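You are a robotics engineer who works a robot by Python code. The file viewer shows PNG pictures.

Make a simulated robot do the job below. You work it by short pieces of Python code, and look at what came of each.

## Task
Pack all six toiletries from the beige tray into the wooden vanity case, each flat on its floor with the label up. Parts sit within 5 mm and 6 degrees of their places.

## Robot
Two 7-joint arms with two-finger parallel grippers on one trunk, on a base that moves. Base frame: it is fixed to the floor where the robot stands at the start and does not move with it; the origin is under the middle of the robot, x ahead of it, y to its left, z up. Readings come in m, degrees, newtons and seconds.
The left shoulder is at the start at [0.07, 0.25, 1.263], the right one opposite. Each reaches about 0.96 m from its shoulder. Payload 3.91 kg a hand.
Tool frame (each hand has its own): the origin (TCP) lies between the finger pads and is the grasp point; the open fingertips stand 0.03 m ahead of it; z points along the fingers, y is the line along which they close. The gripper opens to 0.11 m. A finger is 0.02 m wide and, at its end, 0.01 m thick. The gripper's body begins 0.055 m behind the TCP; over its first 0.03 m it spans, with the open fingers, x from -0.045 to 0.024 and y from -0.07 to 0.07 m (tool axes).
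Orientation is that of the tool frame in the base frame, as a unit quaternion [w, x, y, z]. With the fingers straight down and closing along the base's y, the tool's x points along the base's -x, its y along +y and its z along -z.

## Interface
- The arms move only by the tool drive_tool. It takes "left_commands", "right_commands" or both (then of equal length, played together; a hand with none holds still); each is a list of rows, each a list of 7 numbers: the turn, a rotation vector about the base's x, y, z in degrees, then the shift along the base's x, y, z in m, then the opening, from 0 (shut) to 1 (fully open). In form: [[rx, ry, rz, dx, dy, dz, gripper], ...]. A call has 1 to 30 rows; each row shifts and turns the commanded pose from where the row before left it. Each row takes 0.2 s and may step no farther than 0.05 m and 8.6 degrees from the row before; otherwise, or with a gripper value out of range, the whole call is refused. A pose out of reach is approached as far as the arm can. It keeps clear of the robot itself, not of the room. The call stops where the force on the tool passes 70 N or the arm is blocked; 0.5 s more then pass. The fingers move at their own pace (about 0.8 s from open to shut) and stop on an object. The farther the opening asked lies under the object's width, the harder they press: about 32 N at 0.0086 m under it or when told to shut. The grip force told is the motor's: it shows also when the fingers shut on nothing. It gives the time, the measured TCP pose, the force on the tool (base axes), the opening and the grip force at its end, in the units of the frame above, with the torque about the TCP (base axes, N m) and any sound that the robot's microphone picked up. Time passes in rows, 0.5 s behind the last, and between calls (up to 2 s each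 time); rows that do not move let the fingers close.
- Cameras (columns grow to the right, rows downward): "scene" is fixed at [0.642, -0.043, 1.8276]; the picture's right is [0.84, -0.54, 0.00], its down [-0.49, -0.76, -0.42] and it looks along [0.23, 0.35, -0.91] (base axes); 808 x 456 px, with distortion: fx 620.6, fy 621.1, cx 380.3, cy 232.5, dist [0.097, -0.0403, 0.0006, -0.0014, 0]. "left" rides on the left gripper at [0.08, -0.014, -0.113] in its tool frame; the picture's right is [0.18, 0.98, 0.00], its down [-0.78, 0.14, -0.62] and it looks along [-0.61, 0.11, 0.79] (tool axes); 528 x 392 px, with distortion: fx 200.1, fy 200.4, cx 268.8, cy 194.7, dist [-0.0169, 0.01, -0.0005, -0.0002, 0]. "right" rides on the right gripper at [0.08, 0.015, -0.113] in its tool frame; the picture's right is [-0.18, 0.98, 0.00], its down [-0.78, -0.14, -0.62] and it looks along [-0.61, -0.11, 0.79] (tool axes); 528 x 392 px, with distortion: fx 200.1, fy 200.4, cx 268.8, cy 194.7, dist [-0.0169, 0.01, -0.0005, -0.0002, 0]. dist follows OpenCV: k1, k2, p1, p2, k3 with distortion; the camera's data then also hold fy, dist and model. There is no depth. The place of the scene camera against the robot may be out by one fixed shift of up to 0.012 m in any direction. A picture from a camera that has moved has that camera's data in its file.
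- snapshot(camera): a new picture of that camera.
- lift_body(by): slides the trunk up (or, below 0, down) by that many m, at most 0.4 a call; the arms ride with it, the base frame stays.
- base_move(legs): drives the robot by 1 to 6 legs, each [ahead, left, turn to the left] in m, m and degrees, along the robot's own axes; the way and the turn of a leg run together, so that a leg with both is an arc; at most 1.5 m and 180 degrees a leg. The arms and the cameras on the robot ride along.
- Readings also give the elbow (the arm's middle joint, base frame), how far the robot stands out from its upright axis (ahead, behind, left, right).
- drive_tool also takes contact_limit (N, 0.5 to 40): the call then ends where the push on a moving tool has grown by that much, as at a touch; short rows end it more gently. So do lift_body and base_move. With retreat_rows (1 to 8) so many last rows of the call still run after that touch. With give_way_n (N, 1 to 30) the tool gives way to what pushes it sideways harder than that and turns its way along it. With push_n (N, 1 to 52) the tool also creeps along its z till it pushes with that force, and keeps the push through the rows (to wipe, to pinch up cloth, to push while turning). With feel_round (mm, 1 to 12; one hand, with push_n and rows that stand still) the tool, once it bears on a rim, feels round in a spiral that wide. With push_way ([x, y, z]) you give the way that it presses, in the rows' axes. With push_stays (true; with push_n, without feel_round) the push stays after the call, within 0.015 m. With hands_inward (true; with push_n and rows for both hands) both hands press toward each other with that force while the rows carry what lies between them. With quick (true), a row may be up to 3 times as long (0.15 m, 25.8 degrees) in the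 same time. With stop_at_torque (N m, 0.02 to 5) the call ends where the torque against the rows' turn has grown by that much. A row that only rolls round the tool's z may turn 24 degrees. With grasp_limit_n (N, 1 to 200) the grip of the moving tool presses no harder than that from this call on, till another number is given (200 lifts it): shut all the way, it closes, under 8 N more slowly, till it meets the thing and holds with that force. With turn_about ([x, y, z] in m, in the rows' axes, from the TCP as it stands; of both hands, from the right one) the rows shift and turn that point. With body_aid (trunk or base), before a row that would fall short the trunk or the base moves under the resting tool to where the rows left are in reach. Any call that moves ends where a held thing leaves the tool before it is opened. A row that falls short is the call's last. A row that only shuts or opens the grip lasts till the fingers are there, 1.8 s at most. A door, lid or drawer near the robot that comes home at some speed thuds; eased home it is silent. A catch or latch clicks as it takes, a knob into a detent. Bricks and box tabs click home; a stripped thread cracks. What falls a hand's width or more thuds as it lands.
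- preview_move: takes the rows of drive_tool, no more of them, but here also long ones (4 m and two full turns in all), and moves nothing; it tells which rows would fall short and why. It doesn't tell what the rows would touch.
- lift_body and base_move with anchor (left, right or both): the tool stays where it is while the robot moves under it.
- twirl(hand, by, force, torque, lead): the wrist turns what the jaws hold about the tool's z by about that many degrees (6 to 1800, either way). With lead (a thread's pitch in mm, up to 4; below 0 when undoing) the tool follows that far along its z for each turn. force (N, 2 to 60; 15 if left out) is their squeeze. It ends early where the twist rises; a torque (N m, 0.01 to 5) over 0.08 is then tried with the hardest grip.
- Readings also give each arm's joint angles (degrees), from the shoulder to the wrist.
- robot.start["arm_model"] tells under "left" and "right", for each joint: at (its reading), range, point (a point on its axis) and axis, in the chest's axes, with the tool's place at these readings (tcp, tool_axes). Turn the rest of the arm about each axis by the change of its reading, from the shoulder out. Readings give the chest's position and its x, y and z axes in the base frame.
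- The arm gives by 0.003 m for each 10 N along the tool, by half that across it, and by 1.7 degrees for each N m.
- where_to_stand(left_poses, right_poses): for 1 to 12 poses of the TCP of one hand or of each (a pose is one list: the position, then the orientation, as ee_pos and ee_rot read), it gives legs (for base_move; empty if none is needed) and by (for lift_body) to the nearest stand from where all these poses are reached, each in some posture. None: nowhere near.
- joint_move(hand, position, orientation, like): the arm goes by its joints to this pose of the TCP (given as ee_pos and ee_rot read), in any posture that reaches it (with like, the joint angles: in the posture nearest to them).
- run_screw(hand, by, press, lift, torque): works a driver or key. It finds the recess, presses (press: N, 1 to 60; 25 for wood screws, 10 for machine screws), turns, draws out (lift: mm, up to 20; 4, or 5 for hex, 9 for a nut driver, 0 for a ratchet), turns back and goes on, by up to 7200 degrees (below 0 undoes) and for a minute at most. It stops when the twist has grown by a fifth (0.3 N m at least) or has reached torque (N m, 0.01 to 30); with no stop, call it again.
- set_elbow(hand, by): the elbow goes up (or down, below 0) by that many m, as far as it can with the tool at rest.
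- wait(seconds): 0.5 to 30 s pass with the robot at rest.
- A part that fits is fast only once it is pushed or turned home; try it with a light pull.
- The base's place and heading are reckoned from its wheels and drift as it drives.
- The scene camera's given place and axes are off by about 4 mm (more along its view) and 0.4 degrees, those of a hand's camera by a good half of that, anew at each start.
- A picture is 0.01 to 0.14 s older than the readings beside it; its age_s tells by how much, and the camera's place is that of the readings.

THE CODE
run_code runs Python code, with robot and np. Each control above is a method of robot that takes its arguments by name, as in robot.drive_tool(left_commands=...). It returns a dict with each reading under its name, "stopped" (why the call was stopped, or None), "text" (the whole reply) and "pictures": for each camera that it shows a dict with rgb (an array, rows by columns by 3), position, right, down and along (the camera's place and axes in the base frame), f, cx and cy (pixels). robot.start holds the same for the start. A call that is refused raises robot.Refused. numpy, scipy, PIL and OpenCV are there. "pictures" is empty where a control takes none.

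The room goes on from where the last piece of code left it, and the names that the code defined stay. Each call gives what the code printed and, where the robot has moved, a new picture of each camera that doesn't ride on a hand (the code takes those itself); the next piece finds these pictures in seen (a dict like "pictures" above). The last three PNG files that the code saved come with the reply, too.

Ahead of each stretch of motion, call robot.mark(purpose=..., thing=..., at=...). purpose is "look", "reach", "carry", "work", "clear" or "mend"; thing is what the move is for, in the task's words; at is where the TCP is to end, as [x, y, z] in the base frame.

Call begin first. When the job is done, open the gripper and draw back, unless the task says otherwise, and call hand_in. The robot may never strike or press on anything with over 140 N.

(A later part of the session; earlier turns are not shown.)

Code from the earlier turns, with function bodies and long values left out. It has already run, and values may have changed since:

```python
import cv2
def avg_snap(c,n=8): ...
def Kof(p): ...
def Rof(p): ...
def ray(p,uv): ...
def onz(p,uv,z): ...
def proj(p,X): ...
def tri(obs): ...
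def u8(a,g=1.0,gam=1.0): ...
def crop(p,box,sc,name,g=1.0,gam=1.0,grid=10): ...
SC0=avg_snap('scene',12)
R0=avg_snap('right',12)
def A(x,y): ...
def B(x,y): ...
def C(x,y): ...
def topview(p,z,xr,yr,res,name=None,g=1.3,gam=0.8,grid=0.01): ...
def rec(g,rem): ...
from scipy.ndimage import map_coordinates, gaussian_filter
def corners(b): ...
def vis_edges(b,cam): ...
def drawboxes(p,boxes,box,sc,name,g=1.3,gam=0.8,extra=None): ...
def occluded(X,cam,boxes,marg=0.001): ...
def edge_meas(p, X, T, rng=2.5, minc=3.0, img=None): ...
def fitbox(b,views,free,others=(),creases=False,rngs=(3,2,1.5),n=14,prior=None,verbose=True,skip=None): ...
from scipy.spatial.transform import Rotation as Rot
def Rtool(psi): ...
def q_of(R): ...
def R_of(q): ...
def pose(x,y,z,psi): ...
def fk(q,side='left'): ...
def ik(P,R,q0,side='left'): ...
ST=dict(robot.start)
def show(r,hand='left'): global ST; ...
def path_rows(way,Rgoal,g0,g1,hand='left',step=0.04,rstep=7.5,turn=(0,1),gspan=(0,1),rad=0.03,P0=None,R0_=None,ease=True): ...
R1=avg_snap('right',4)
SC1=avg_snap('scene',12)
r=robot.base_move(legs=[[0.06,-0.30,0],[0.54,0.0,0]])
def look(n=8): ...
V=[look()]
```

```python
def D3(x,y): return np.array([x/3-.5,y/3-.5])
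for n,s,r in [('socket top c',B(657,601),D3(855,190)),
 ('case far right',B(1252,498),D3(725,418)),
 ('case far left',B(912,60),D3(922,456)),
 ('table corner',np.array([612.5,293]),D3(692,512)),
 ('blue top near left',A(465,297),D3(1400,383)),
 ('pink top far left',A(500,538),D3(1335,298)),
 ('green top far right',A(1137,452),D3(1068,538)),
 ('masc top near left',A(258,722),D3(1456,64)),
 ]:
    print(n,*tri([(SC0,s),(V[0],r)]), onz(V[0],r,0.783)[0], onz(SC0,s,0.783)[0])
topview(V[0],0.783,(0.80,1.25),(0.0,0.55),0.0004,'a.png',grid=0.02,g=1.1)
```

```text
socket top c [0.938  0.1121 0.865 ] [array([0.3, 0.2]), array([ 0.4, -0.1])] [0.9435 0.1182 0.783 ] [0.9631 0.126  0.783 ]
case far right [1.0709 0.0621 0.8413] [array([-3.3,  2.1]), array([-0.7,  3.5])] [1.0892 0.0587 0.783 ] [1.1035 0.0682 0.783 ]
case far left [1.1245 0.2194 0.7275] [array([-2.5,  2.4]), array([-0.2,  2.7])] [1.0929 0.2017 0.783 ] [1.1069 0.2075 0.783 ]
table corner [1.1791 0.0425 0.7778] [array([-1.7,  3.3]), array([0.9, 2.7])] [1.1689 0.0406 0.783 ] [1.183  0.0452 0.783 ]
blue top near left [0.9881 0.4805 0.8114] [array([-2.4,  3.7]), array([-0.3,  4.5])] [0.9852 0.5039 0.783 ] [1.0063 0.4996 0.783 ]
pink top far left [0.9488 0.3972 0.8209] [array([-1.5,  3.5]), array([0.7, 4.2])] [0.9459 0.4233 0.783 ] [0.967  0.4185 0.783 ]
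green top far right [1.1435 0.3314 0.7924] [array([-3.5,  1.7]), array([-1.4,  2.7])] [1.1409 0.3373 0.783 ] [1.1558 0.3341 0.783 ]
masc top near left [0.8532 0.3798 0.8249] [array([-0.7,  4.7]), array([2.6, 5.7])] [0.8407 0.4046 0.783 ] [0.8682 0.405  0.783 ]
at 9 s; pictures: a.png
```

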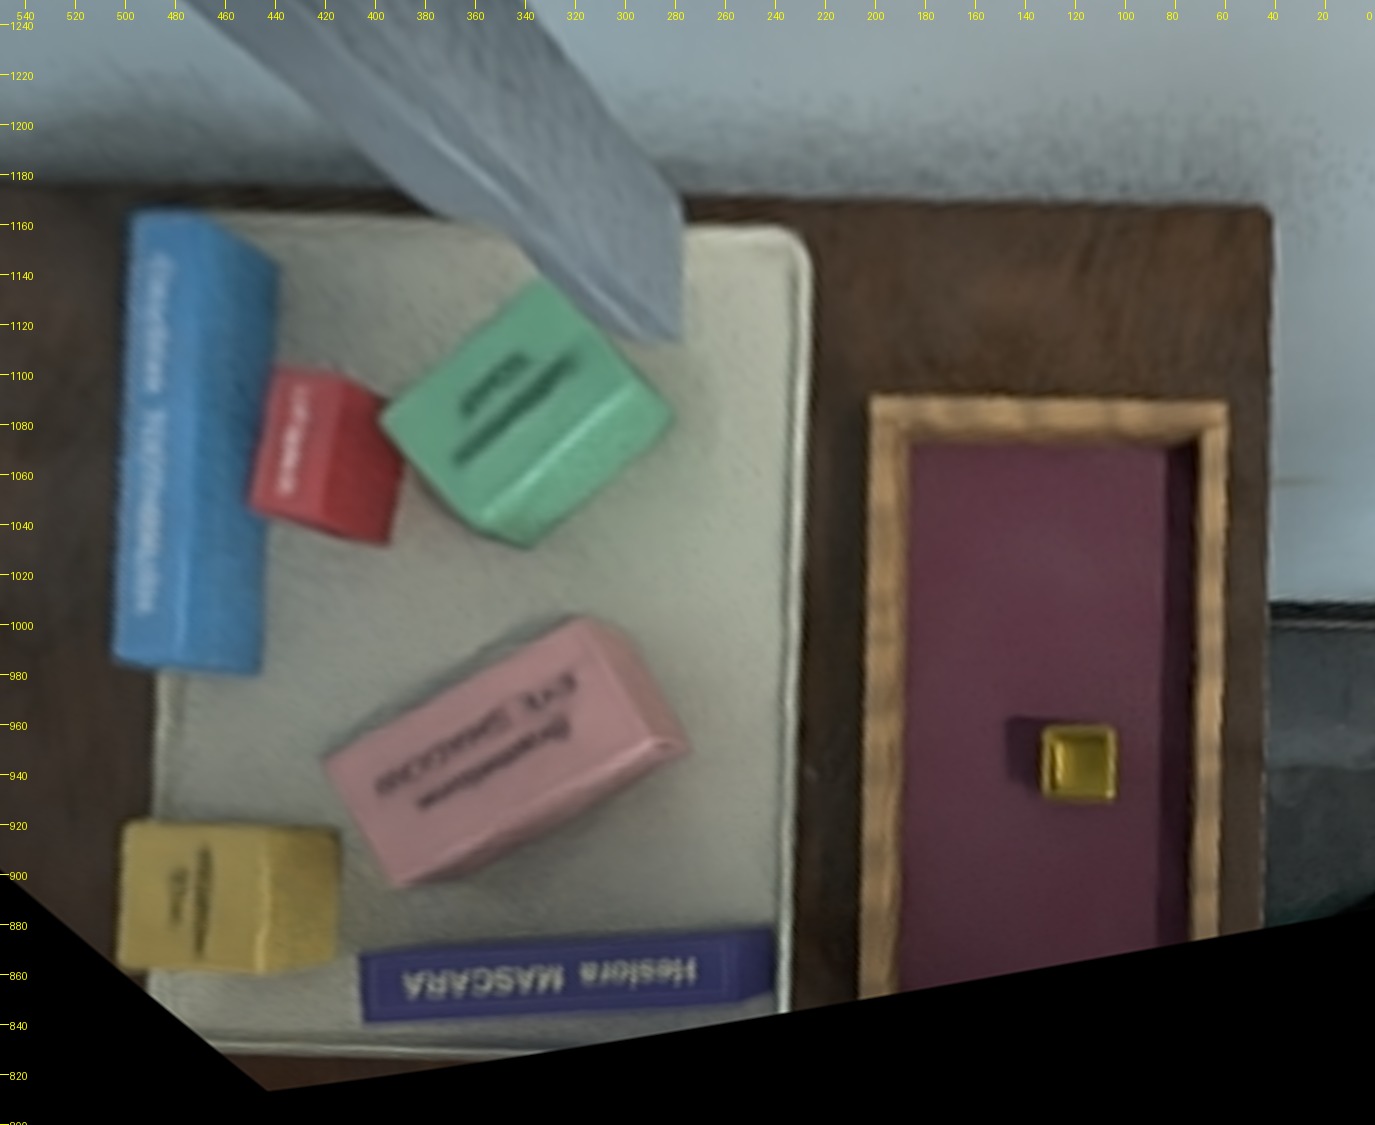

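```python
rows=path_rows([[0.951,0.353,0.92]],Rtool(-61),1,0.78)
print(len(rows),robot.preview_move(left_commands=rows)['text'])
robot.mark(purpose='reach',thing='eye shadow',at=[0.951,0.353,0.92])
r=robot.drive_tool(left_commands=rows); show(r)
V.append(look())
crop(V[-1],(0,0,528,260),3,'b.png',1.1,0.8,grid=20)
topview(V[-1],0.785,(0.80,1.25),(0.0,0.55),0.0004,'a.png',grid=0.02,g=1.1)
```

```text
11 every row is in reach
t 12.8 stopped None pos [0.9468, 0.3538, 0.9204] rpy [ -0.02  -0.41 -61.08] F [-0.7, 0.3, 0.6] T [-0.02, 0.01, -0.04] w 0.0856 gf 0.0
   q [9.3, 103.3, -46.9, 100.9, 98.6, -51.3, -59.6] elbow [0.6534, 0.3422, 1.3438] chest [0.5815, -0.2995, 1.2605]
   > left joints allow a turn about the tool's z of: [110.0, -230.0]
at 13 s; pictures: scene, b.png, a.png
```

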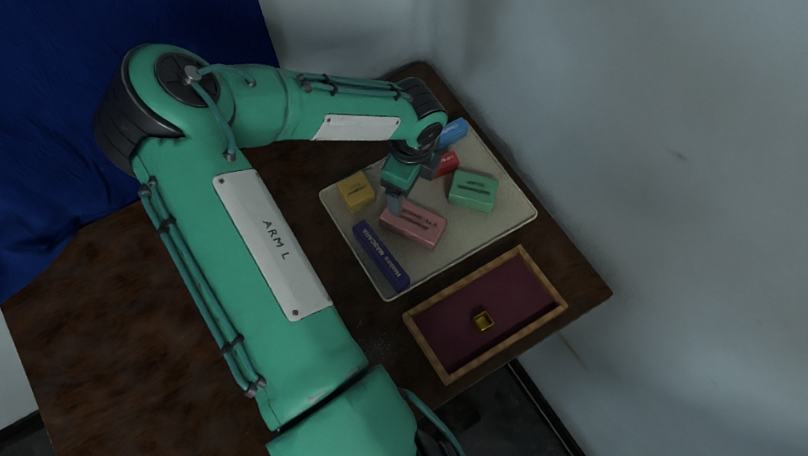

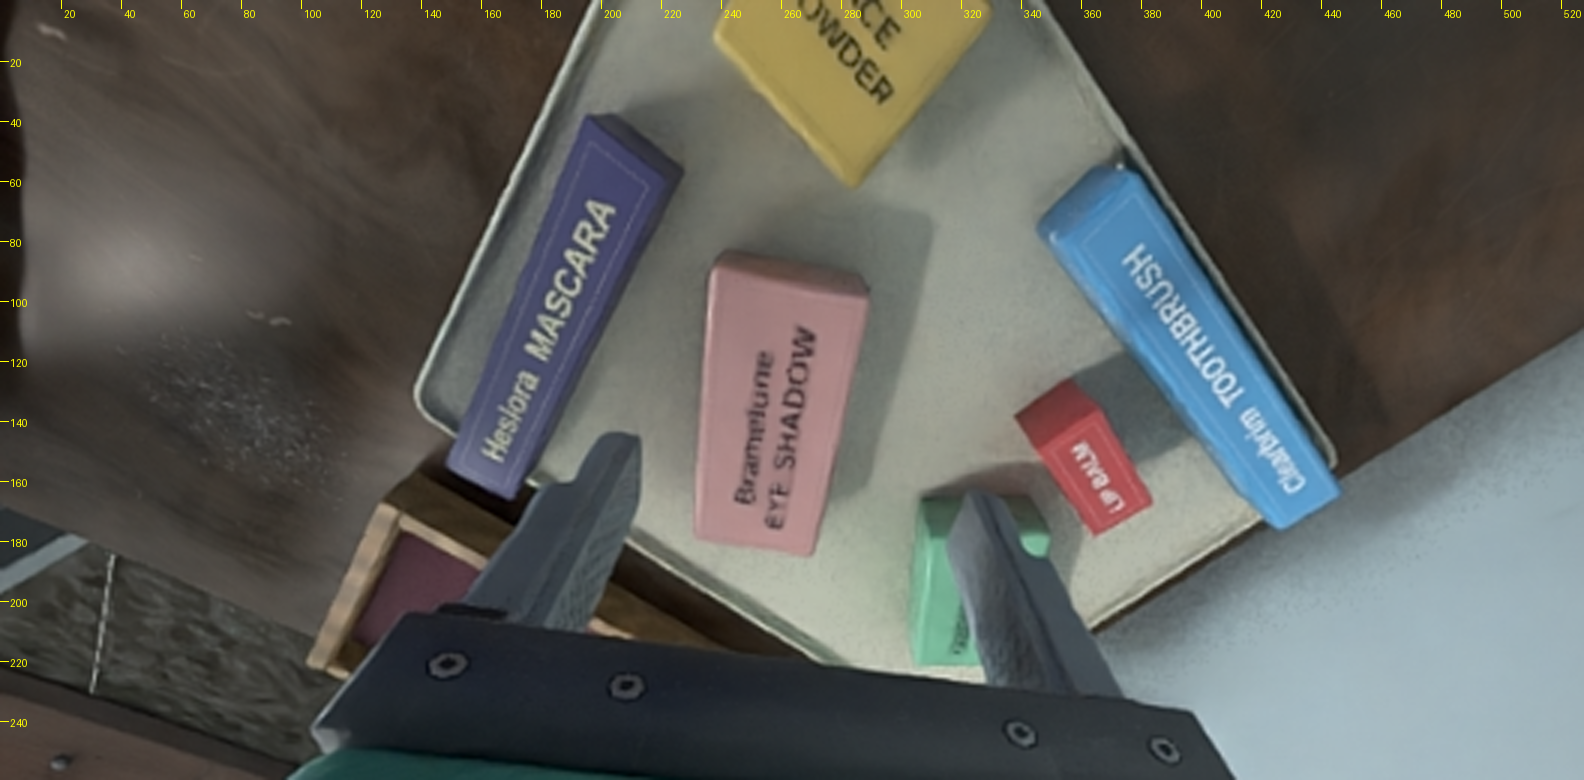

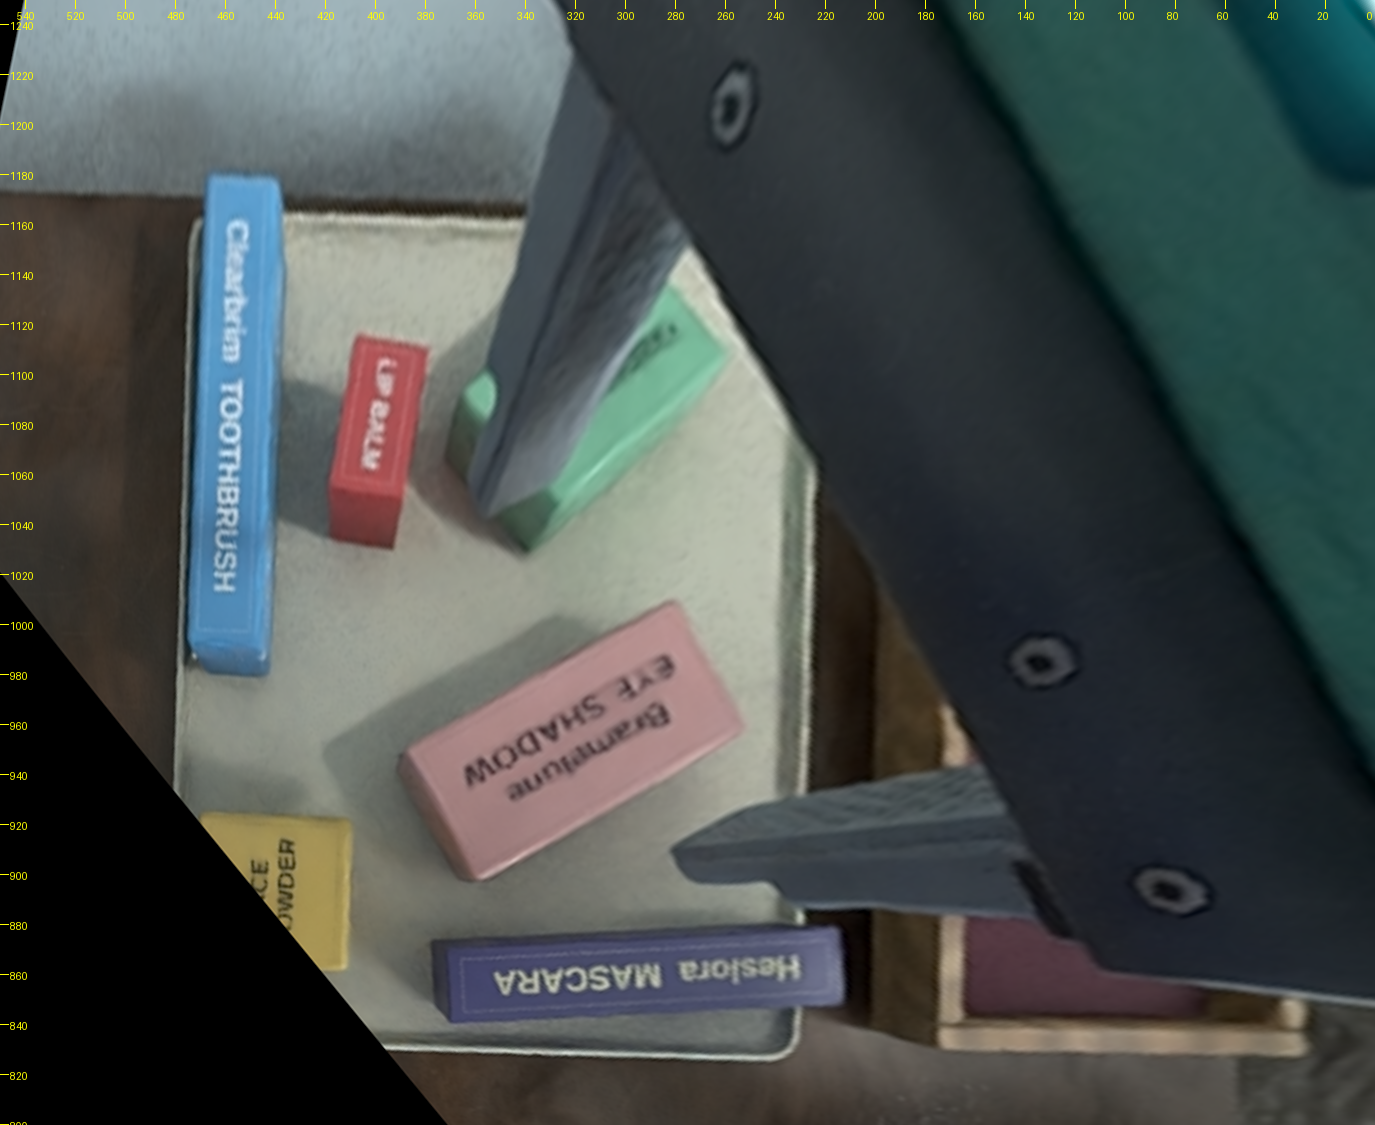

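```python
for n,s,r in [('blue top near left',D3(1400,383),D3(1135,172)),
 ('blue top far left',D3(1232,586),D3(1342,492)),
 ('pink top far left',D3(1335,298),D3(870,300)),
 ('pink top near left',D3(1355,190),D3(710,270)),
 ('pink top far right',D3(1135,362),D3(812,556)),
 ('masc top near left',D3(1456,64),D3(587,117)),
 ('masc top far left',D3(1415,136),D3(684,172)),
 ('red top far left',D3(1205,516),D3(1153,503)),
 ('red bottom near right',D3(1213,421),D3(1014,414)),
 ('blue bottom near right',D3(1330,362),D3(1037,228)),
 ('yellow top far right',D3(1425,272),D3(853,186)),
 ]:
    print(n,*tri([(V[0],s),(V[1],r)]))
```

```text
blue top near left [0.9796 0.4668 0.8187] [array([-0. ,  0.2]), array([-0.4, -0.2])]
blue top far left [1.1405 0.4605 0.8187] [array([0. , 0.1]), array([-0.2, -0.1])]
pink top far left [0.9432 0.3918 0.8203] [array([ 0., -0.]), array([0., 0.])]
pink top near left [0.8972 0.3659 0.82  ] [array([-0.2,  0.3]), array([-0.4, -0.3])]
pink top far right [0.9953 0.2994 0.8189] [array([ 0. , -0.3]), array([0.3, 0.2])]
masc top near left [0.8483 0.3762 0.8184] [array([-0.6,  0.7]), array([-0.8, -0.7])]
masc top far left [0.8746 0.3819 0.8152] [array([-1.3,  1.9]), array([-2.1, -1.8])]
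red top far left [1.0897 0.4085 0.8133] [array([0.1, 0.4]), array([-0.6, -0.3])]
red bottom near right [1.0305 0.3936 0.7846] [array([ 0. , -0.3]), array([0.4, 0.2])]
blue bottom near right [0.9799 0.443  0.7881] [array([ 0. , -0.1]), array([0.2, 0.1])]
yellow top far right [0.9196 0.4125 0.8389] [array([ 1.5, -2.6]), array([3.5, 3. ])]
at 13 s; pictures: none, as the robot has not moved
```

```python
import copy
def gmask(p):
    m=np.ones((392,528),np.uint8)
    cv2.fillPoly(m,[np.array([(84,232),(100,192),(145,193),(400,230),(428,275),(480,365),(480,392),(25,392),(28,340)],np.int32)],0)
    w=p['w']/2
    for sg in (1,-1):
        pts=[(x,sg*y,z) for x in (-0.012,0.012) for y,z in ((w-0.003,0.033),(w+0.012,0.033),(w+0.018,-0.005),(w+0.022,-0.06),(w-0.003,-0.06))]
        uv=proj(p,np.array(pts)@p['R'].T+p['tcp']); cv2.fillConvexPoly(m,cv2.convexHull(uv.round().astype(np.int32)),0)
    return cv2.erode(m,np.ones((3,3),np.uint8))>0
# parameters: name -> [value, prior mean, prior sigma]
PAR={}
def addp(n,v,s): PAR[n]=[float(v),float(v),float(s)]
def val(): return {k:v[0] for k,v in PAR.items()}
for a in 'xyz':
    addp('hc_t'+a,0,0.0025); addp('hc_r'+a,0,0.25); addp('sc_t'+a,0,0.02); addp('sc_r'+a,0,0.5)
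addp('zt',0.786,0.02)
def cam(p,x):
    q=dict(p); R=Rof(p)
    if 'tcp' in p:
        dt=p['R']@np.array([x['hc_t'+a] for a in 'xyz']); dr=p['R']@np.radians([x['hc_r'+a] for a in 'xyz'])
        i=p.get('id')
        if i is not None and 'v%d_tx'%i in x:
            dt=dt+np.array([x['v%d_t'%i+a] for a in 'xyz']); dr=dr+np.radians([x['v%d_r'%i+a] for a in 'xyz'])
    else:
        dt=np.array([x['sc_t'+a] for a in 'xyz']); dr=np.radians([x['sc_r'+a] for a in 'xyz'])
    R=R@Rot.from_rotvec(dr).as_matrix().T
    q['position']=p['position']+dt; q['right'],q['down'],q['along']=R
    return q
def piece(inst,x,p=None):
    k=inst[0]
    if inst[1]=='h':   # held: pose in the tool frame (tool upright)
        R=p['R']@np.diag([-1.,1,-1]); c=p['tcp']+R@np.array([x[inst+'_x'],x[inst+'_y'],x[inst+'_z']])
        psi=np.degrees(np.arctan2(R[1,0],R[0,0]))
        return np.array([c[0],c[1],psi+x[inst+'_a'],x[k+'_L'],x[k+'_W'],c[2]-x[k+'_H'],c[2]])
    z0=x['zt'] if inst[1]=='0' else x['zf']
    return np.array([x[inst+'_x'],x[inst+'_y'],x[inst+'_a'],x[k+'_L'],x[k+'_W'],z0,z0+x[k+'_H']])
def cpt(x,u,v,z=0):
    c,s=np.cos(np.radians(x['C_a'])),np.sin(np.radians(x['C_a']))
    return np.array([x['C_x']+c*u-s*v,x['C_y']+s*u+c*v,z])
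def case_boxes(x):
    L,W,t=x['C_L'],x['C_W'],x['C_t']; z0=x['zf']-0.008; z1=x['zr']; out=[]
    for u,v,l,w in ((0,(W+t)/2,L+2*t,t),(0,-(W+t)/2,L+2*t,t),((L+t)/2,0,t,W),(-(L+t)/2,0,t,W)):
        c=cpt(x,u,v); out.append(np.array([c[0],c[1],x['C_a'],l,w,z0,z1]))
    c=cpt(x,x['K_u'],x['K_v']); out.append(np.array([c[0],c[1],x['C_a'],x['K_W'],x['K_W'],x['zf'],x['zk']]))
    return out
def case_pts(x):
    L,W,t=x['C_L'],x['C_W'],x['C_t']; P=[]
    for l,w,z in ((L/2+t,W/2+t,x['zr']),(L/2,W/2,x['zr']),(L/2,W/2,x['zf'])):
        for u,v in ((1,1),(-1,1),(-1,-1),(1,-1)): P.append(cpt(x,u*l,v*w,z))
    return np.array(P)
def case_edges(x,c):
    P=case_pts(x); E=[]; ctr=P[:4].mean(0)
    for k in range(4):
        a,b=k,(k+1)%4; n=(P[a]+P[b])/2-ctr; n/=np.linalg.norm(n)
        if n@(c-P[a])<0: E.append((a,b))            # outer top edge, silhouette
        if n@(c-P[4+a])>0: E.append((4+a,4+b))      # inner top edge, silhouette on the floor
        else: E.append((8+a,8+b))                   # floor line
    return E
def objpts(o,x,p):
    if o=='C': return case_pts(x)
    if o=='K': return corners(case_boxes(x)[4])
    return corners(piece(o,x,p))
def measure(p,x,rng):
    q=cam(p,x); c=q['position']; obs=[]
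    cb=case_boxes(x); pb={o:piece(o,x,p) for o in p['objs'] if o not in 'CK'}
    if 'spl' not in p: p['spl']=p['rgb'].astype(float)
    for o in p['objs']:
        if o in p.get('ignore',()): continue
        P=objpts(o,x,p)
        if o=='C': E=case_edges(x,c)
        else: E=[e for e,n in vis_edges(cb[4] if o=='K' else pb[o],c).items() if n==1]
        XS=[];TS=[];I=[]
        for e in E:
            Ln=np.linalg.norm(P[e[1]]-P[e[0]]); m=min(0.3,0.006/Ln)
            for s in np.linspace(m,1-m,max(3,int(Ln/0.006))):
                XS.append(P[e[0]]+s*(P[e[1]]-P[e[0]])); TS.append((P[e[1]]-P[e[0]])/Ln); I.append((e[0],e[1],s))
        X=np.array(XS);T=np.array(TS);I=np.array(I)
        cc=(X-c)@Rof(q).T; ok=(cc[:,2]>0.03)&(np.hypot(cc[:,0],cc[:,1])<1.7*cc[:,2])
        ok&=~occluded(X,c,[b for k,b in pb.items() if k!=o],0.0015)
        ok&=~(occluded(X,c,cb[:4],-0.0003) if o=='C' else occluded(X,c,cb[:4],0.001))
        if o!='K': ok&=~occluded(X,c,cb[4:],0.001)
        if not ok.any(): continue
        X,T,I=X[ok],T[ok],I[ok]
        uv,nn,ok,st=edge_meas2(q,X,T,rng)
        if 'mask' in p:
            ui=np.clip(uv.round().astype(int),0,[527,391]); ok&=p['mask'][ui[:,1],ui[:,0]]
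        if ok.any(): obs.append((o,I[ok,0].astype(int),I[ok,1].astype(int),I[ok,2],uv[ok],nn[ok]))
    return obs
from scipy.ndimage import spline_filter
def edge_meas2(p,X,T,rng,minc=4.0):
    img=p['spl']
    uv=proj(p,X); t=proj(p,X+T*1e-3)-uv; t/=np.linalg.norm(t,axis=1,keepdims=True); n=np.c_[-t[:,1],t[:,0]]
    ss=np.arange(-rng-1,rng+1.01,0.2); prof=0
    for o in (-1,0,1):
        Q=(uv[:,None]+n[:,None]*ss[None,:,None]+t[:,None]*o)
        prof=prof+np.stack([map_coordinates(img[k],[Q[...,1],Q[...,0]],order=3,mode='nearest',prefilter=False) for k in range(3)],-1)/3
    d=(prof[:,10:]-prof[:,:-10])/2; lum=d.mean(-1,keepdims=True)
    gr=np.linalg.norm(2*(d-lum)+0.6*lum,axis=-1); s2=ss[5:-5]
    k=gr.argmax(1); ok=(k>0)&(k<len(s2)-1)&(gr.max(1)>minc)
    H,W=img[0].shape
    ok&=(uv[:,0]>4)&(uv[:,1]>4)&(uv[:,0]<W-5)&(uv[:,1]<H-5)
    kk=np.clip(k,1,len(s2)-2); i=np.arange(len(k)); a,b,c=gr[i,kk-1],gr[i,kk],gr[i,kk+1]
    off=s2[kk]+0.2*0.5*(a-c)/np.minimum(a-2*b+c,-1e-9)
    return uv+n*off[:,None],n,ok,gr.max(1)
def prep(p,objs,i=None):
    p['objs']=list(objs); p['spl']=[spline_filter(p['rgb'][...,k].astype(float),mode='nearest') for k in range(3)]
    if 'tcp' in p:
        p['mask']=gmask(p); p['id']=i
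        for a in 'xyz': addp('v%d_t'%i+a,0,0.0003); addp('v%d_r'%i+a,0,0.05)
def vres(p,obs,x):
    q=cam(p,x); r=[np.zeros(0)]
    for o,a,b,s,uv,nn in obs:
        P=objpts(o,x,p); X=P[a]+s[:,None]*(P[b]-P[a]); r.append(((proj(q,X)-uv)*nn).sum(1))
    return np.concatenate(r)
def deps(p,n):
    if n[:3]=='hc_': return 'tcp' in p
    if n[:3]=='sc_': return 'tcp' not in p
    if n[0]=='v': return p.get('id')==int(n[1:n.index('_')])
    if n[0] in 'TMESYL' and n[1]!='_': return n[:n.index('_')] in p['objs']
    return True
def solve(views,free=None,rngs=(3,2,1.5),sig=1.0,quiet=False):
    names=[n for n in PAR if (free is None or free(n)) and any(deps(p,n) for p in views)]
    mu=np.array([PAR[n][1] for n in names]); sg=np.array([PAR[n][2] for n in names])
    eps=np.array([1e-3 if (n.endswith('_a') or '_r' in n) else 1e-6 for n in names])
    for rng in rngs:
        x=val(); OB=[measure(p,x,rng) for p in views]
        for it in range(3):
            x=val(); v=np.array([x[n] for n in names]); Hs=np.diag(1/sg**2); g=(v-mu)/sg**2; rs=[]
            for p,obs in zip(views,OB):
                r=vres(p,obs,x); rs.append(r); J=np.zeros((len(r),len(names)))
                for j,n in enumerate(names):
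                    if deps(p,n):
                        x[n]+=eps[j]; J[:,j]=(vres(p,obs,x)-r)/eps[j]; x[n]-=eps[j]
                w=1/(1+(r/(0.35*rng))**2)/sig**2
                Hs+=J.T@(J*w[:,None]); g+=J.T@(w*r)
            v=v-np.linalg.solve(Hs,g)
            for n,a in zip(names,v): PAR[n][0]=float(a)
    if not quiet: print('views',[(len(r),round(float(np.median(abs(r))),2)) for r in rs if len(r)])
    return dict(zip(names,np.sqrt(np.diag(np.linalg.inv(Hs)))))
def draw(p,name,box=None,sc=3,g=1.1,gam=0.8,extra=None):
    x=val(); q=cam(p,x); P=case_pts(x)
    ex=[(P[a],P[b]) for a,b in case_edges(x,q['position'])]+(extra or [])
    bs=[piece(o,x,p) for o in p['objs'] if o not in 'CK']+[case_boxes(x)[4]]
    drawboxes(q,bs,box or ((0,0,528,250) if 'tcp' in p else (310,105,580,395)),sc,name,g,gam,ex)
def report(sd=None):
    x=val()
    print('hc',[round(x['hc_t'+a]*1e3,1) for a in 'xyz'],[round(x['hc_r'+a],2) for a in 'xyz'],'sc',[round(x['sc_t'+a]*1e3,1) for a in 'xyz'],[round(x['sc_r'+a],2) for a in 'xyz'])
    print({n:round(x[n],4) for n in x if n[0] in 'zCK'})
    for k in 'TMESYL':
        print(k,'LWH',[round(x[k+'_'+a]*1e3,1) for a in 'LWH'],{i:[round(x[i+'_x'],4),round(x[i+'_y'],4),round(x[i+'_a'],2)] for i in (k+'0',k+'h',k+'1') if i+'_x' in x})
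# initial values from the hand pictures
init={'T':(1.061,0.454,-2.2,6,1),'M':(0.862,0.308,-87.4,5,1),'E':(0.946,0.333,-61,4,2),'S':(1.074,0.325,-48.4,3,2),'Y':(0.892,0.441,-2.5,2,2),'L':(1.056,0.402,-9.4,2,1)}
for k,(a,b,c,n,m) in init.items():
    addp(k+'0_x',a,0.02); addp(k+'0_y',b,0.02); addp(k+'0_a',c,5); addp(k+'_L',n*0.0282-0.003,0.004); addp(k+'_W',m*0.0282-0.003,0.004); addp(k+'_H',0.033,0.006)
for n,v,s in [('C_x',0.955,.02),('C_y',0.127,.02),('C_a',-1.3,3),('C_L',0.227,.01),('C_W',0.114,.01),('C_t',0.011,.003),('zf',0.79,.02),('zr',0.808,.02),('zk',0.805,.02),('K_u',-0.014,.004),('K_v',-0.014,.004),('K_W',0.027,.004)]: addp(n,v,s)
ALL=['T0','M0','E0','S0','Y0','L0','C','K']
prep(V[0],ALL,0); prep(V[1],ALL,1); prep(SC1,ALL)
PAR['sc_tx'][0]=-0.011; PAR['sc_ty'][0]=-0.007
draw(V[0],'a.png'); draw(V[1],'b.png'); draw(SC1,'c.png',sc=4)
```

```text
at 13 s; pictures: a.png, b.png, c.png
```

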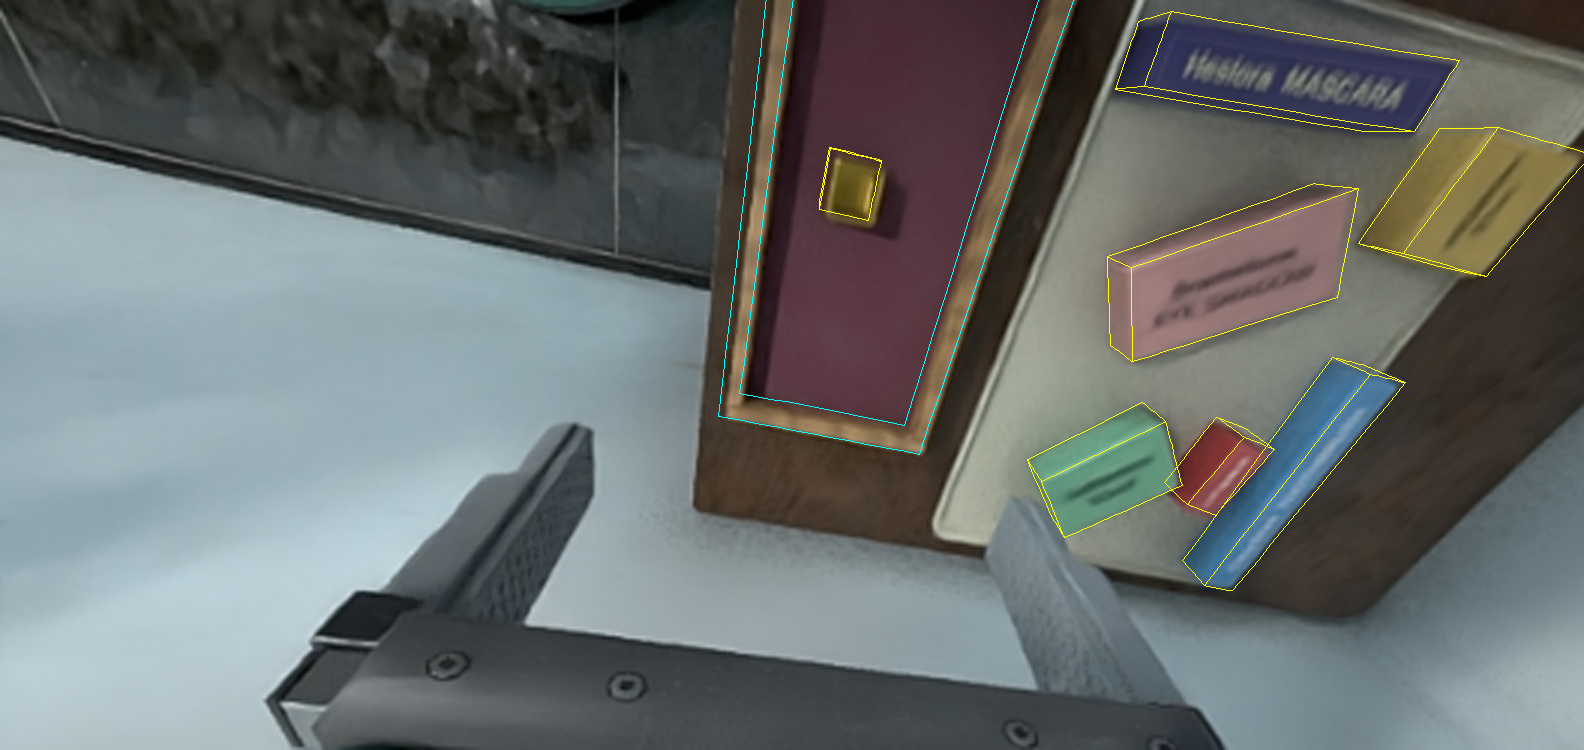

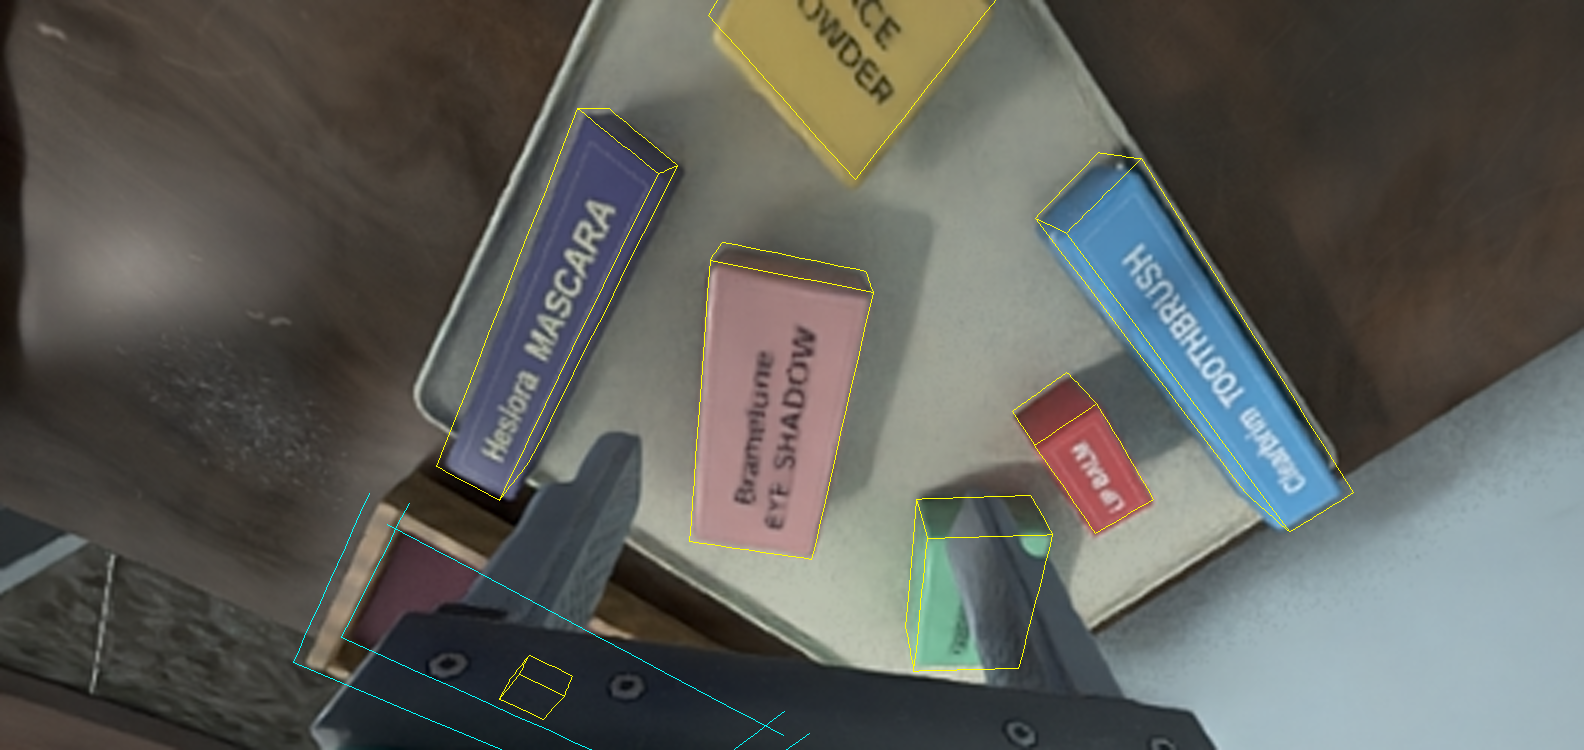

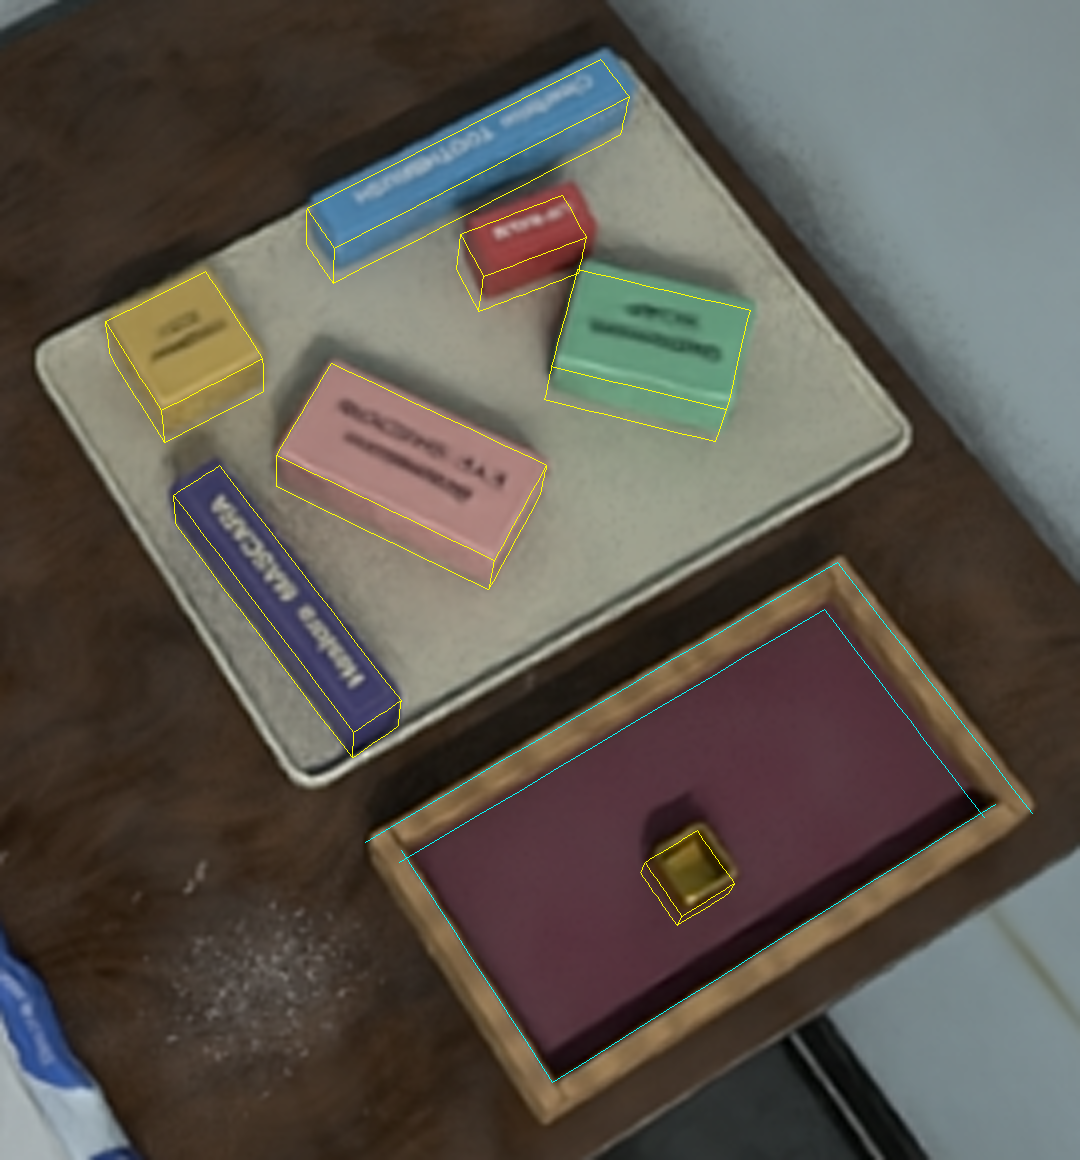

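```python
PAR['C_x'][0]=0.957;PAR['C_y'][0]=0.130;PAR['C_L'][0]=0.225;PAR['C_W'][0]=0.112
solve([V[0],V[1]],rngs=(4,3))
solve([SC1],free=lambda n:n[:3]=='sc_',rngs=(5,3))
sd=solve([V[0],V[1],SC1],rngs=(3,2,1.5,1.5)); report()
print({k:round(v*1e3,1) for k,v in sd.items() if k[0] in 'zE' or k[:4]=='hc_t'})
draw(V[0],'a.png'); draw(V[1],'b.png'); draw(SC1,'c.png',sc=4)
```

```text
views [(488, 0.2), (274, 0.19)]
views [(515, 0.24)]
views [(486, 0.18), (268, 0.17), (501, 0.16)]
hc [2.3, -1.1, -0.1] [0.06, -0.06, 0.03] sc [-2.0, 0.2, -15.5] [-0.3, 0.31, 0.22]
{'zt': 0.7823, 'C_x': 0.9556, 'C_y': 0.1283, 'C_a': -1.1231, 'C_L': 0.2274, 'C_W': 0.1151, 'C_t': 0.0095, 'zf': 0.7969, 'zr': 0.8063, 'zk': 0.8118, 'K_u': -0.0133, 'K_v': -0.0133, 'K_W': 0.0254}
T LWH [165.0, 25.1, 32.6] {'T0': [1.0613, 0.4534, -2.35]}
M LWH [138.3, 26.3, 33.9] {'M0': [0.8621, 0.3088, -87.07]}
E LWH [109.4, 53.4, 31.9] {'E0': [0.9451, 0.3321, -60.68]}
S LWH [81.9, 53.4, 31.5] {'S0': [1.0747, 0.3254, -48.38]}
Y LWH [53.2, 52.9, 34.0] {'Y0': [0.8916, 0.439, -2.32]}
L LWH [54.3, 26.3, 33.0] {'L0': [1.0586, 0.4019, -9.9]}
{'hc_tx': np.float64(1.6), 'hc_ty': np.float64(1.6), 'hc_tz': np.float64(2.4), 'zt': np.float64(2.8), 'E0_x': np.float64(1.3), 'E0_y': np.float64(1.1), 'E0_a': np.float64(354.1), 'E_L': np.float64(0.7), 'E_W': np.float64(0.4), 'E_H': np.float64(0.8), 'zf': np.float64(3.1), 'zr': np.float64(2.9), 'zk': np.float64(5.3)}
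at 13 s; pictures: a.png, b.png, c.png
```

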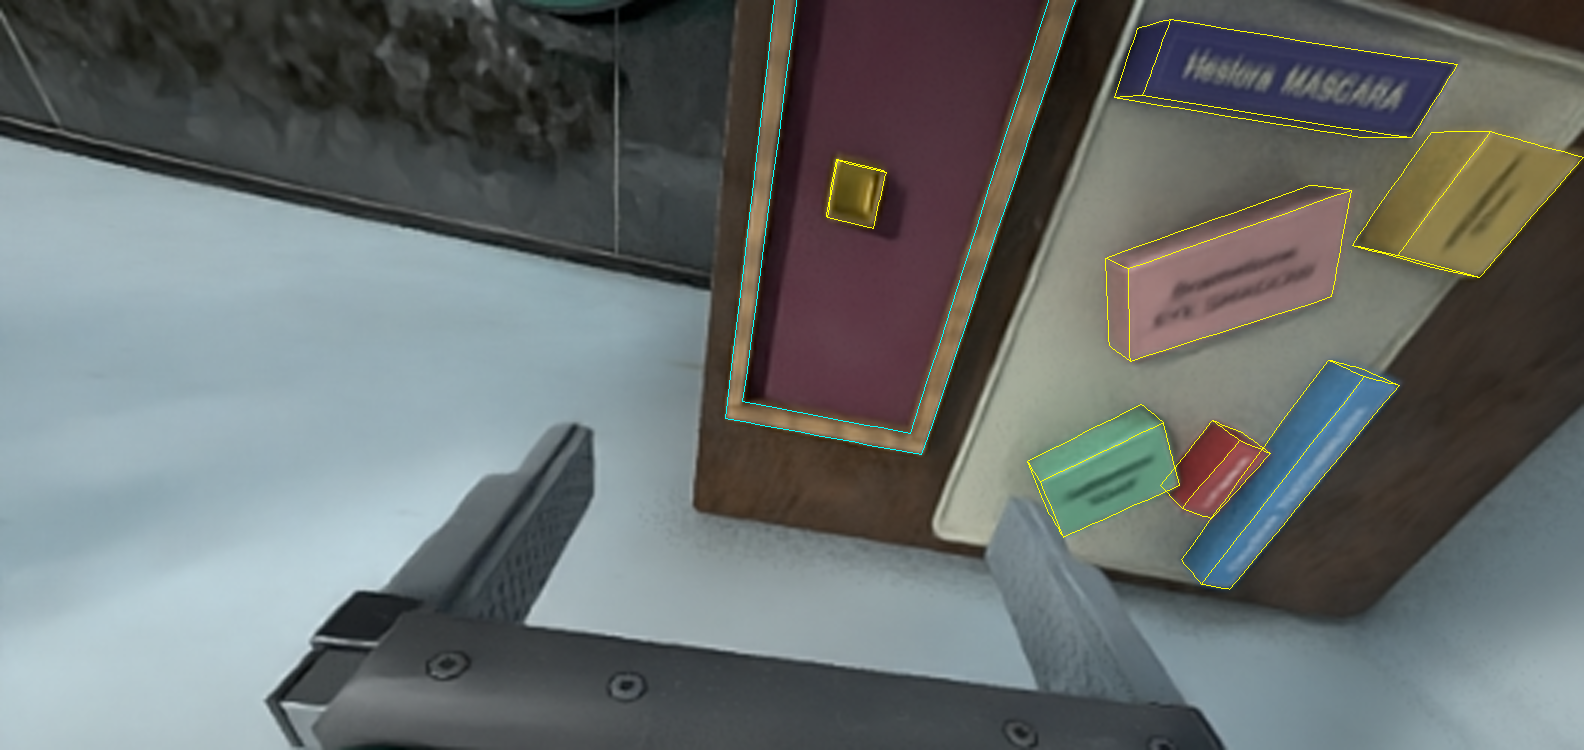

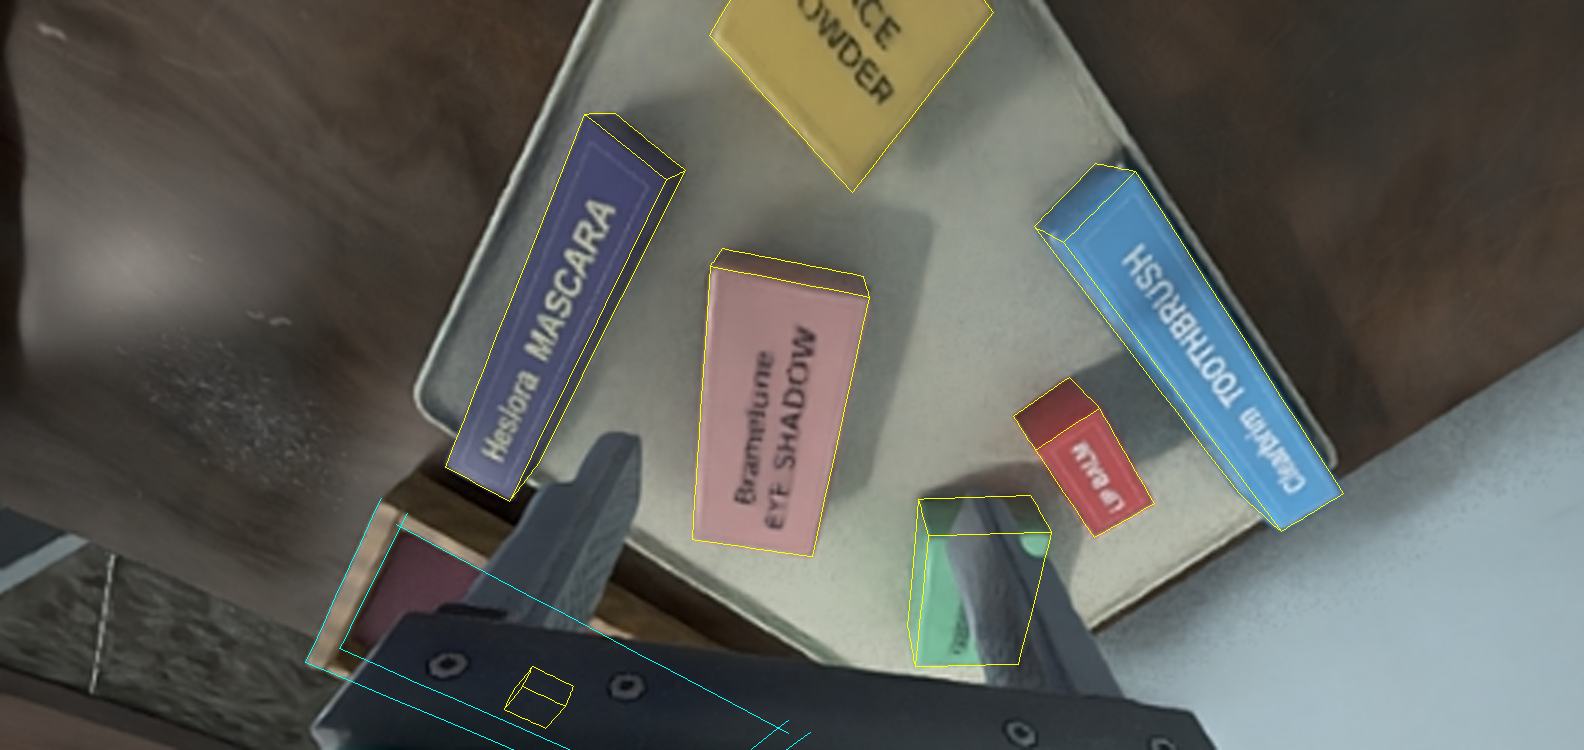

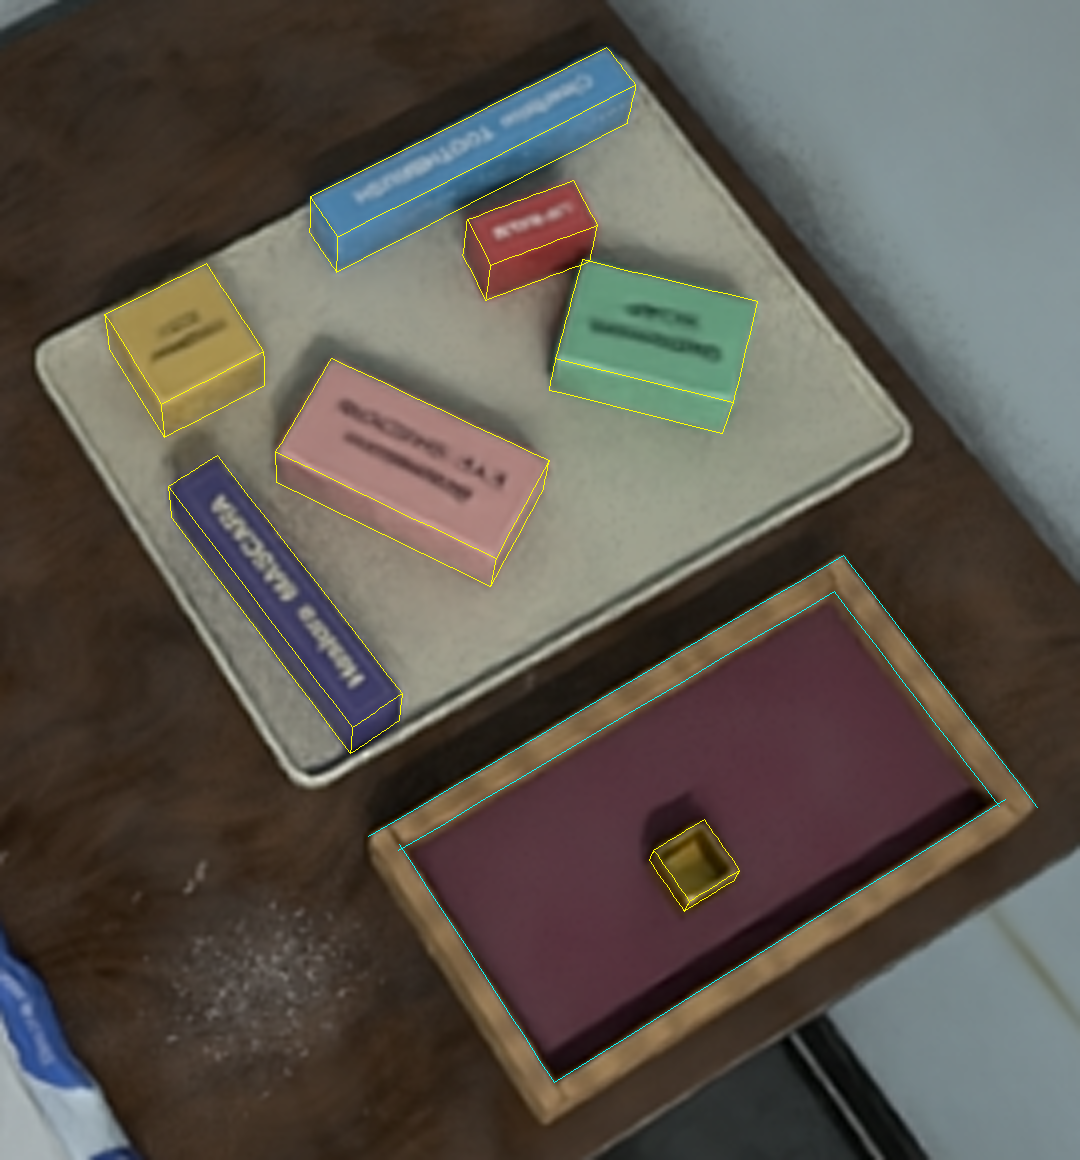

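```python
def edge_meas2(p,X,T,rng,minc=4.0,chan=None):
    img=p['spl']
    uv=proj(p,X); t=proj(p,X+T*1e-3)-uv; t/=np.linalg.norm(t,axis=1,keepdims=True); n=np.c_[-t[:,1],t[:,0]]
    ss=np.arange(-rng-1,rng+1.01,0.2); prof=0
    for o in (-1,0,1):
        Q=(uv[:,None]+n[:,None]*ss[None,:,None]+t[:,None]*o)
        prof=prof+np.stack([map_coordinates(img[k],[Q[...,1],Q[...,0]],order=3,mode='nearest',prefilter=False) for k in range(3)],-1)/3
    d=(prof[:,10:]-prof[:,:-10])/2; lum=d.mean(-1,keepdims=True)
    gr=np.linalg.norm(2*(d-lum)+0.6*lum,axis=-1); s2=ss[5:-5]
    if chan is not None:
        gr=np.where(chan[:,None],abs(d@np.array([-0.25,1.0,-0.65]))*3,gr)
    k=gr.argmax(1); ok=(k>0)&(k<len(s2)-1)&(gr.max(1)>minc)
    H,W=img[0].shape
    ok&=(uv[:,0]>4)&(uv[:,1]>4)&(uv[:,0]<W-5)&(uv[:,1]<H-5)
    kk=np.clip(k,1,len(s2)-2); i=np.arange(len(k)); a,b,c=gr[i,kk-1],gr[i,kk],gr[i,kk+1]
    off=s2[kk]+0.2*0.5*(a-c)/np.minimum(a-2*b+c,-1e-9)
    return uv+n*off[:,None],n,ok,gr.max(1)
def measure(p,x,rng):
    q=cam(p,x); c=q['position']; obs=[]
    cb=case_boxes(x); pb={o:piece(o,x,p) for o in p['objs'] if o not in 'CK'}
    for o in p['objs']:
        if o in p.get('ignore',()): continue
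        P=objpts(o,x,p)
        if o=='C': E=case_edges(x,c)
        else: E=[e for e,n in vis_edges(cb[4] if o=='K' else pb[o],c).items() if n==1]
        XS=[];TS=[];I=[]
        for e in E:
            Ln=np.linalg.norm(P[e[1]]-P[e[0]]); m=min(0.3,0.006/Ln)
            for s in np.linspace(m,1-m,max(3,int(Ln/0.006))):
                XS.append(P[e[0]]+s*(P[e[1]]-P[e[0]])); TS.append((P[e[1]]-P[e[0]])/Ln); I.append((e[0],e[1],s))
        X=np.array(XS);T=np.array(TS);I=np.array(I)
        cc=(X-c)@Rof(q).T; ok=(cc[:,2]>0.03)&(np.hypot(cc[:,0],cc[:,1])<1.7*cc[:,2])
        ok&=~occluded(X,c,[b for k,b in pb.items() if k!=o],0.0015)
        ok&=~(occluded(X,c,cb[:4],-0.0003) if o=='C' else occluded(X,c,cb[:4],0.001))
        if o!='K': ok&=~occluded(X,c,cb[4:],0.001)
        if not ok.any(): continue
        X,T,I=X[ok],T[ok],I[ok]
        uv,nn,ok,st=edge_meas2(q,X,T,rng,chan=(I[:,0]>=8) if o=='C' else None)
        if 'mask' in p:
            ui=np.clip(uv.round().astype(int),0,[527,391]); ok&=p['mask'][ui[:,1],ui[:,0]]
        if ok.any(): obs.append((o,I[ok,0].astype(int),I[ok,1].astype(int),I[ok,2],uv[ok],nn[ok]))
    return obs
PAR['zf'][0]=0.786
sd=solve([V[0],V[1],SC1],rngs=(3,2,1.5,1.5)); report()
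draw(V[0],'a.png',(220,0,380,170),7); draw(V[1],'b.png',(90,130,250,240),8); draw(SC1,'c.png',(390,235,580,395),7)
```

```text
views [(485, 0.12), (269, 0.18), (504, 0.12)]
hc [2.5, -1.2, -0.2] [0.05, -0.07, 0.02] sc [-3.5, 0.7, -14.6] [-0.34, 0.25, 0.19]
{'zt': 0.7823, 'C_x': 0.9553, 'C_y': 0.1284, 'C_a': -1.1117, 'C_L': 0.2278, 'C_W': 0.1158, 'C_t': 0.009, 'zf': 0.7882, 'zr': 0.8071, 'zk': 0.8122, 'K_u': -0.0132, 'K_v': -0.0135, 'K_W': 0.0253}
T LWH [165.1, 25.1, 32.6] {'T0': [1.0614, 0.4536, -2.34]}
M LWH [138.3, 26.3, 33.8] {'M0': [0.8619, 0.3088, -87.07]}
E LWH [109.4, 53.5, 31.9] {'E0': [0.945, 0.3321, -60.67]}
S LWH [82.0, 53.4, 31.6] {'S0': [1.0747, 0.3254, -48.38]}
Y LWH [53.2, 53.0, 34.0] {'Y0': [0.8915, 0.4391, -2.31]}
L LWH [54.3, 26.3, 33.1] {'L0': [1.0586, 0.402, -9.9]}
at 13 s; pictures: a.png, b.png, c.png
```

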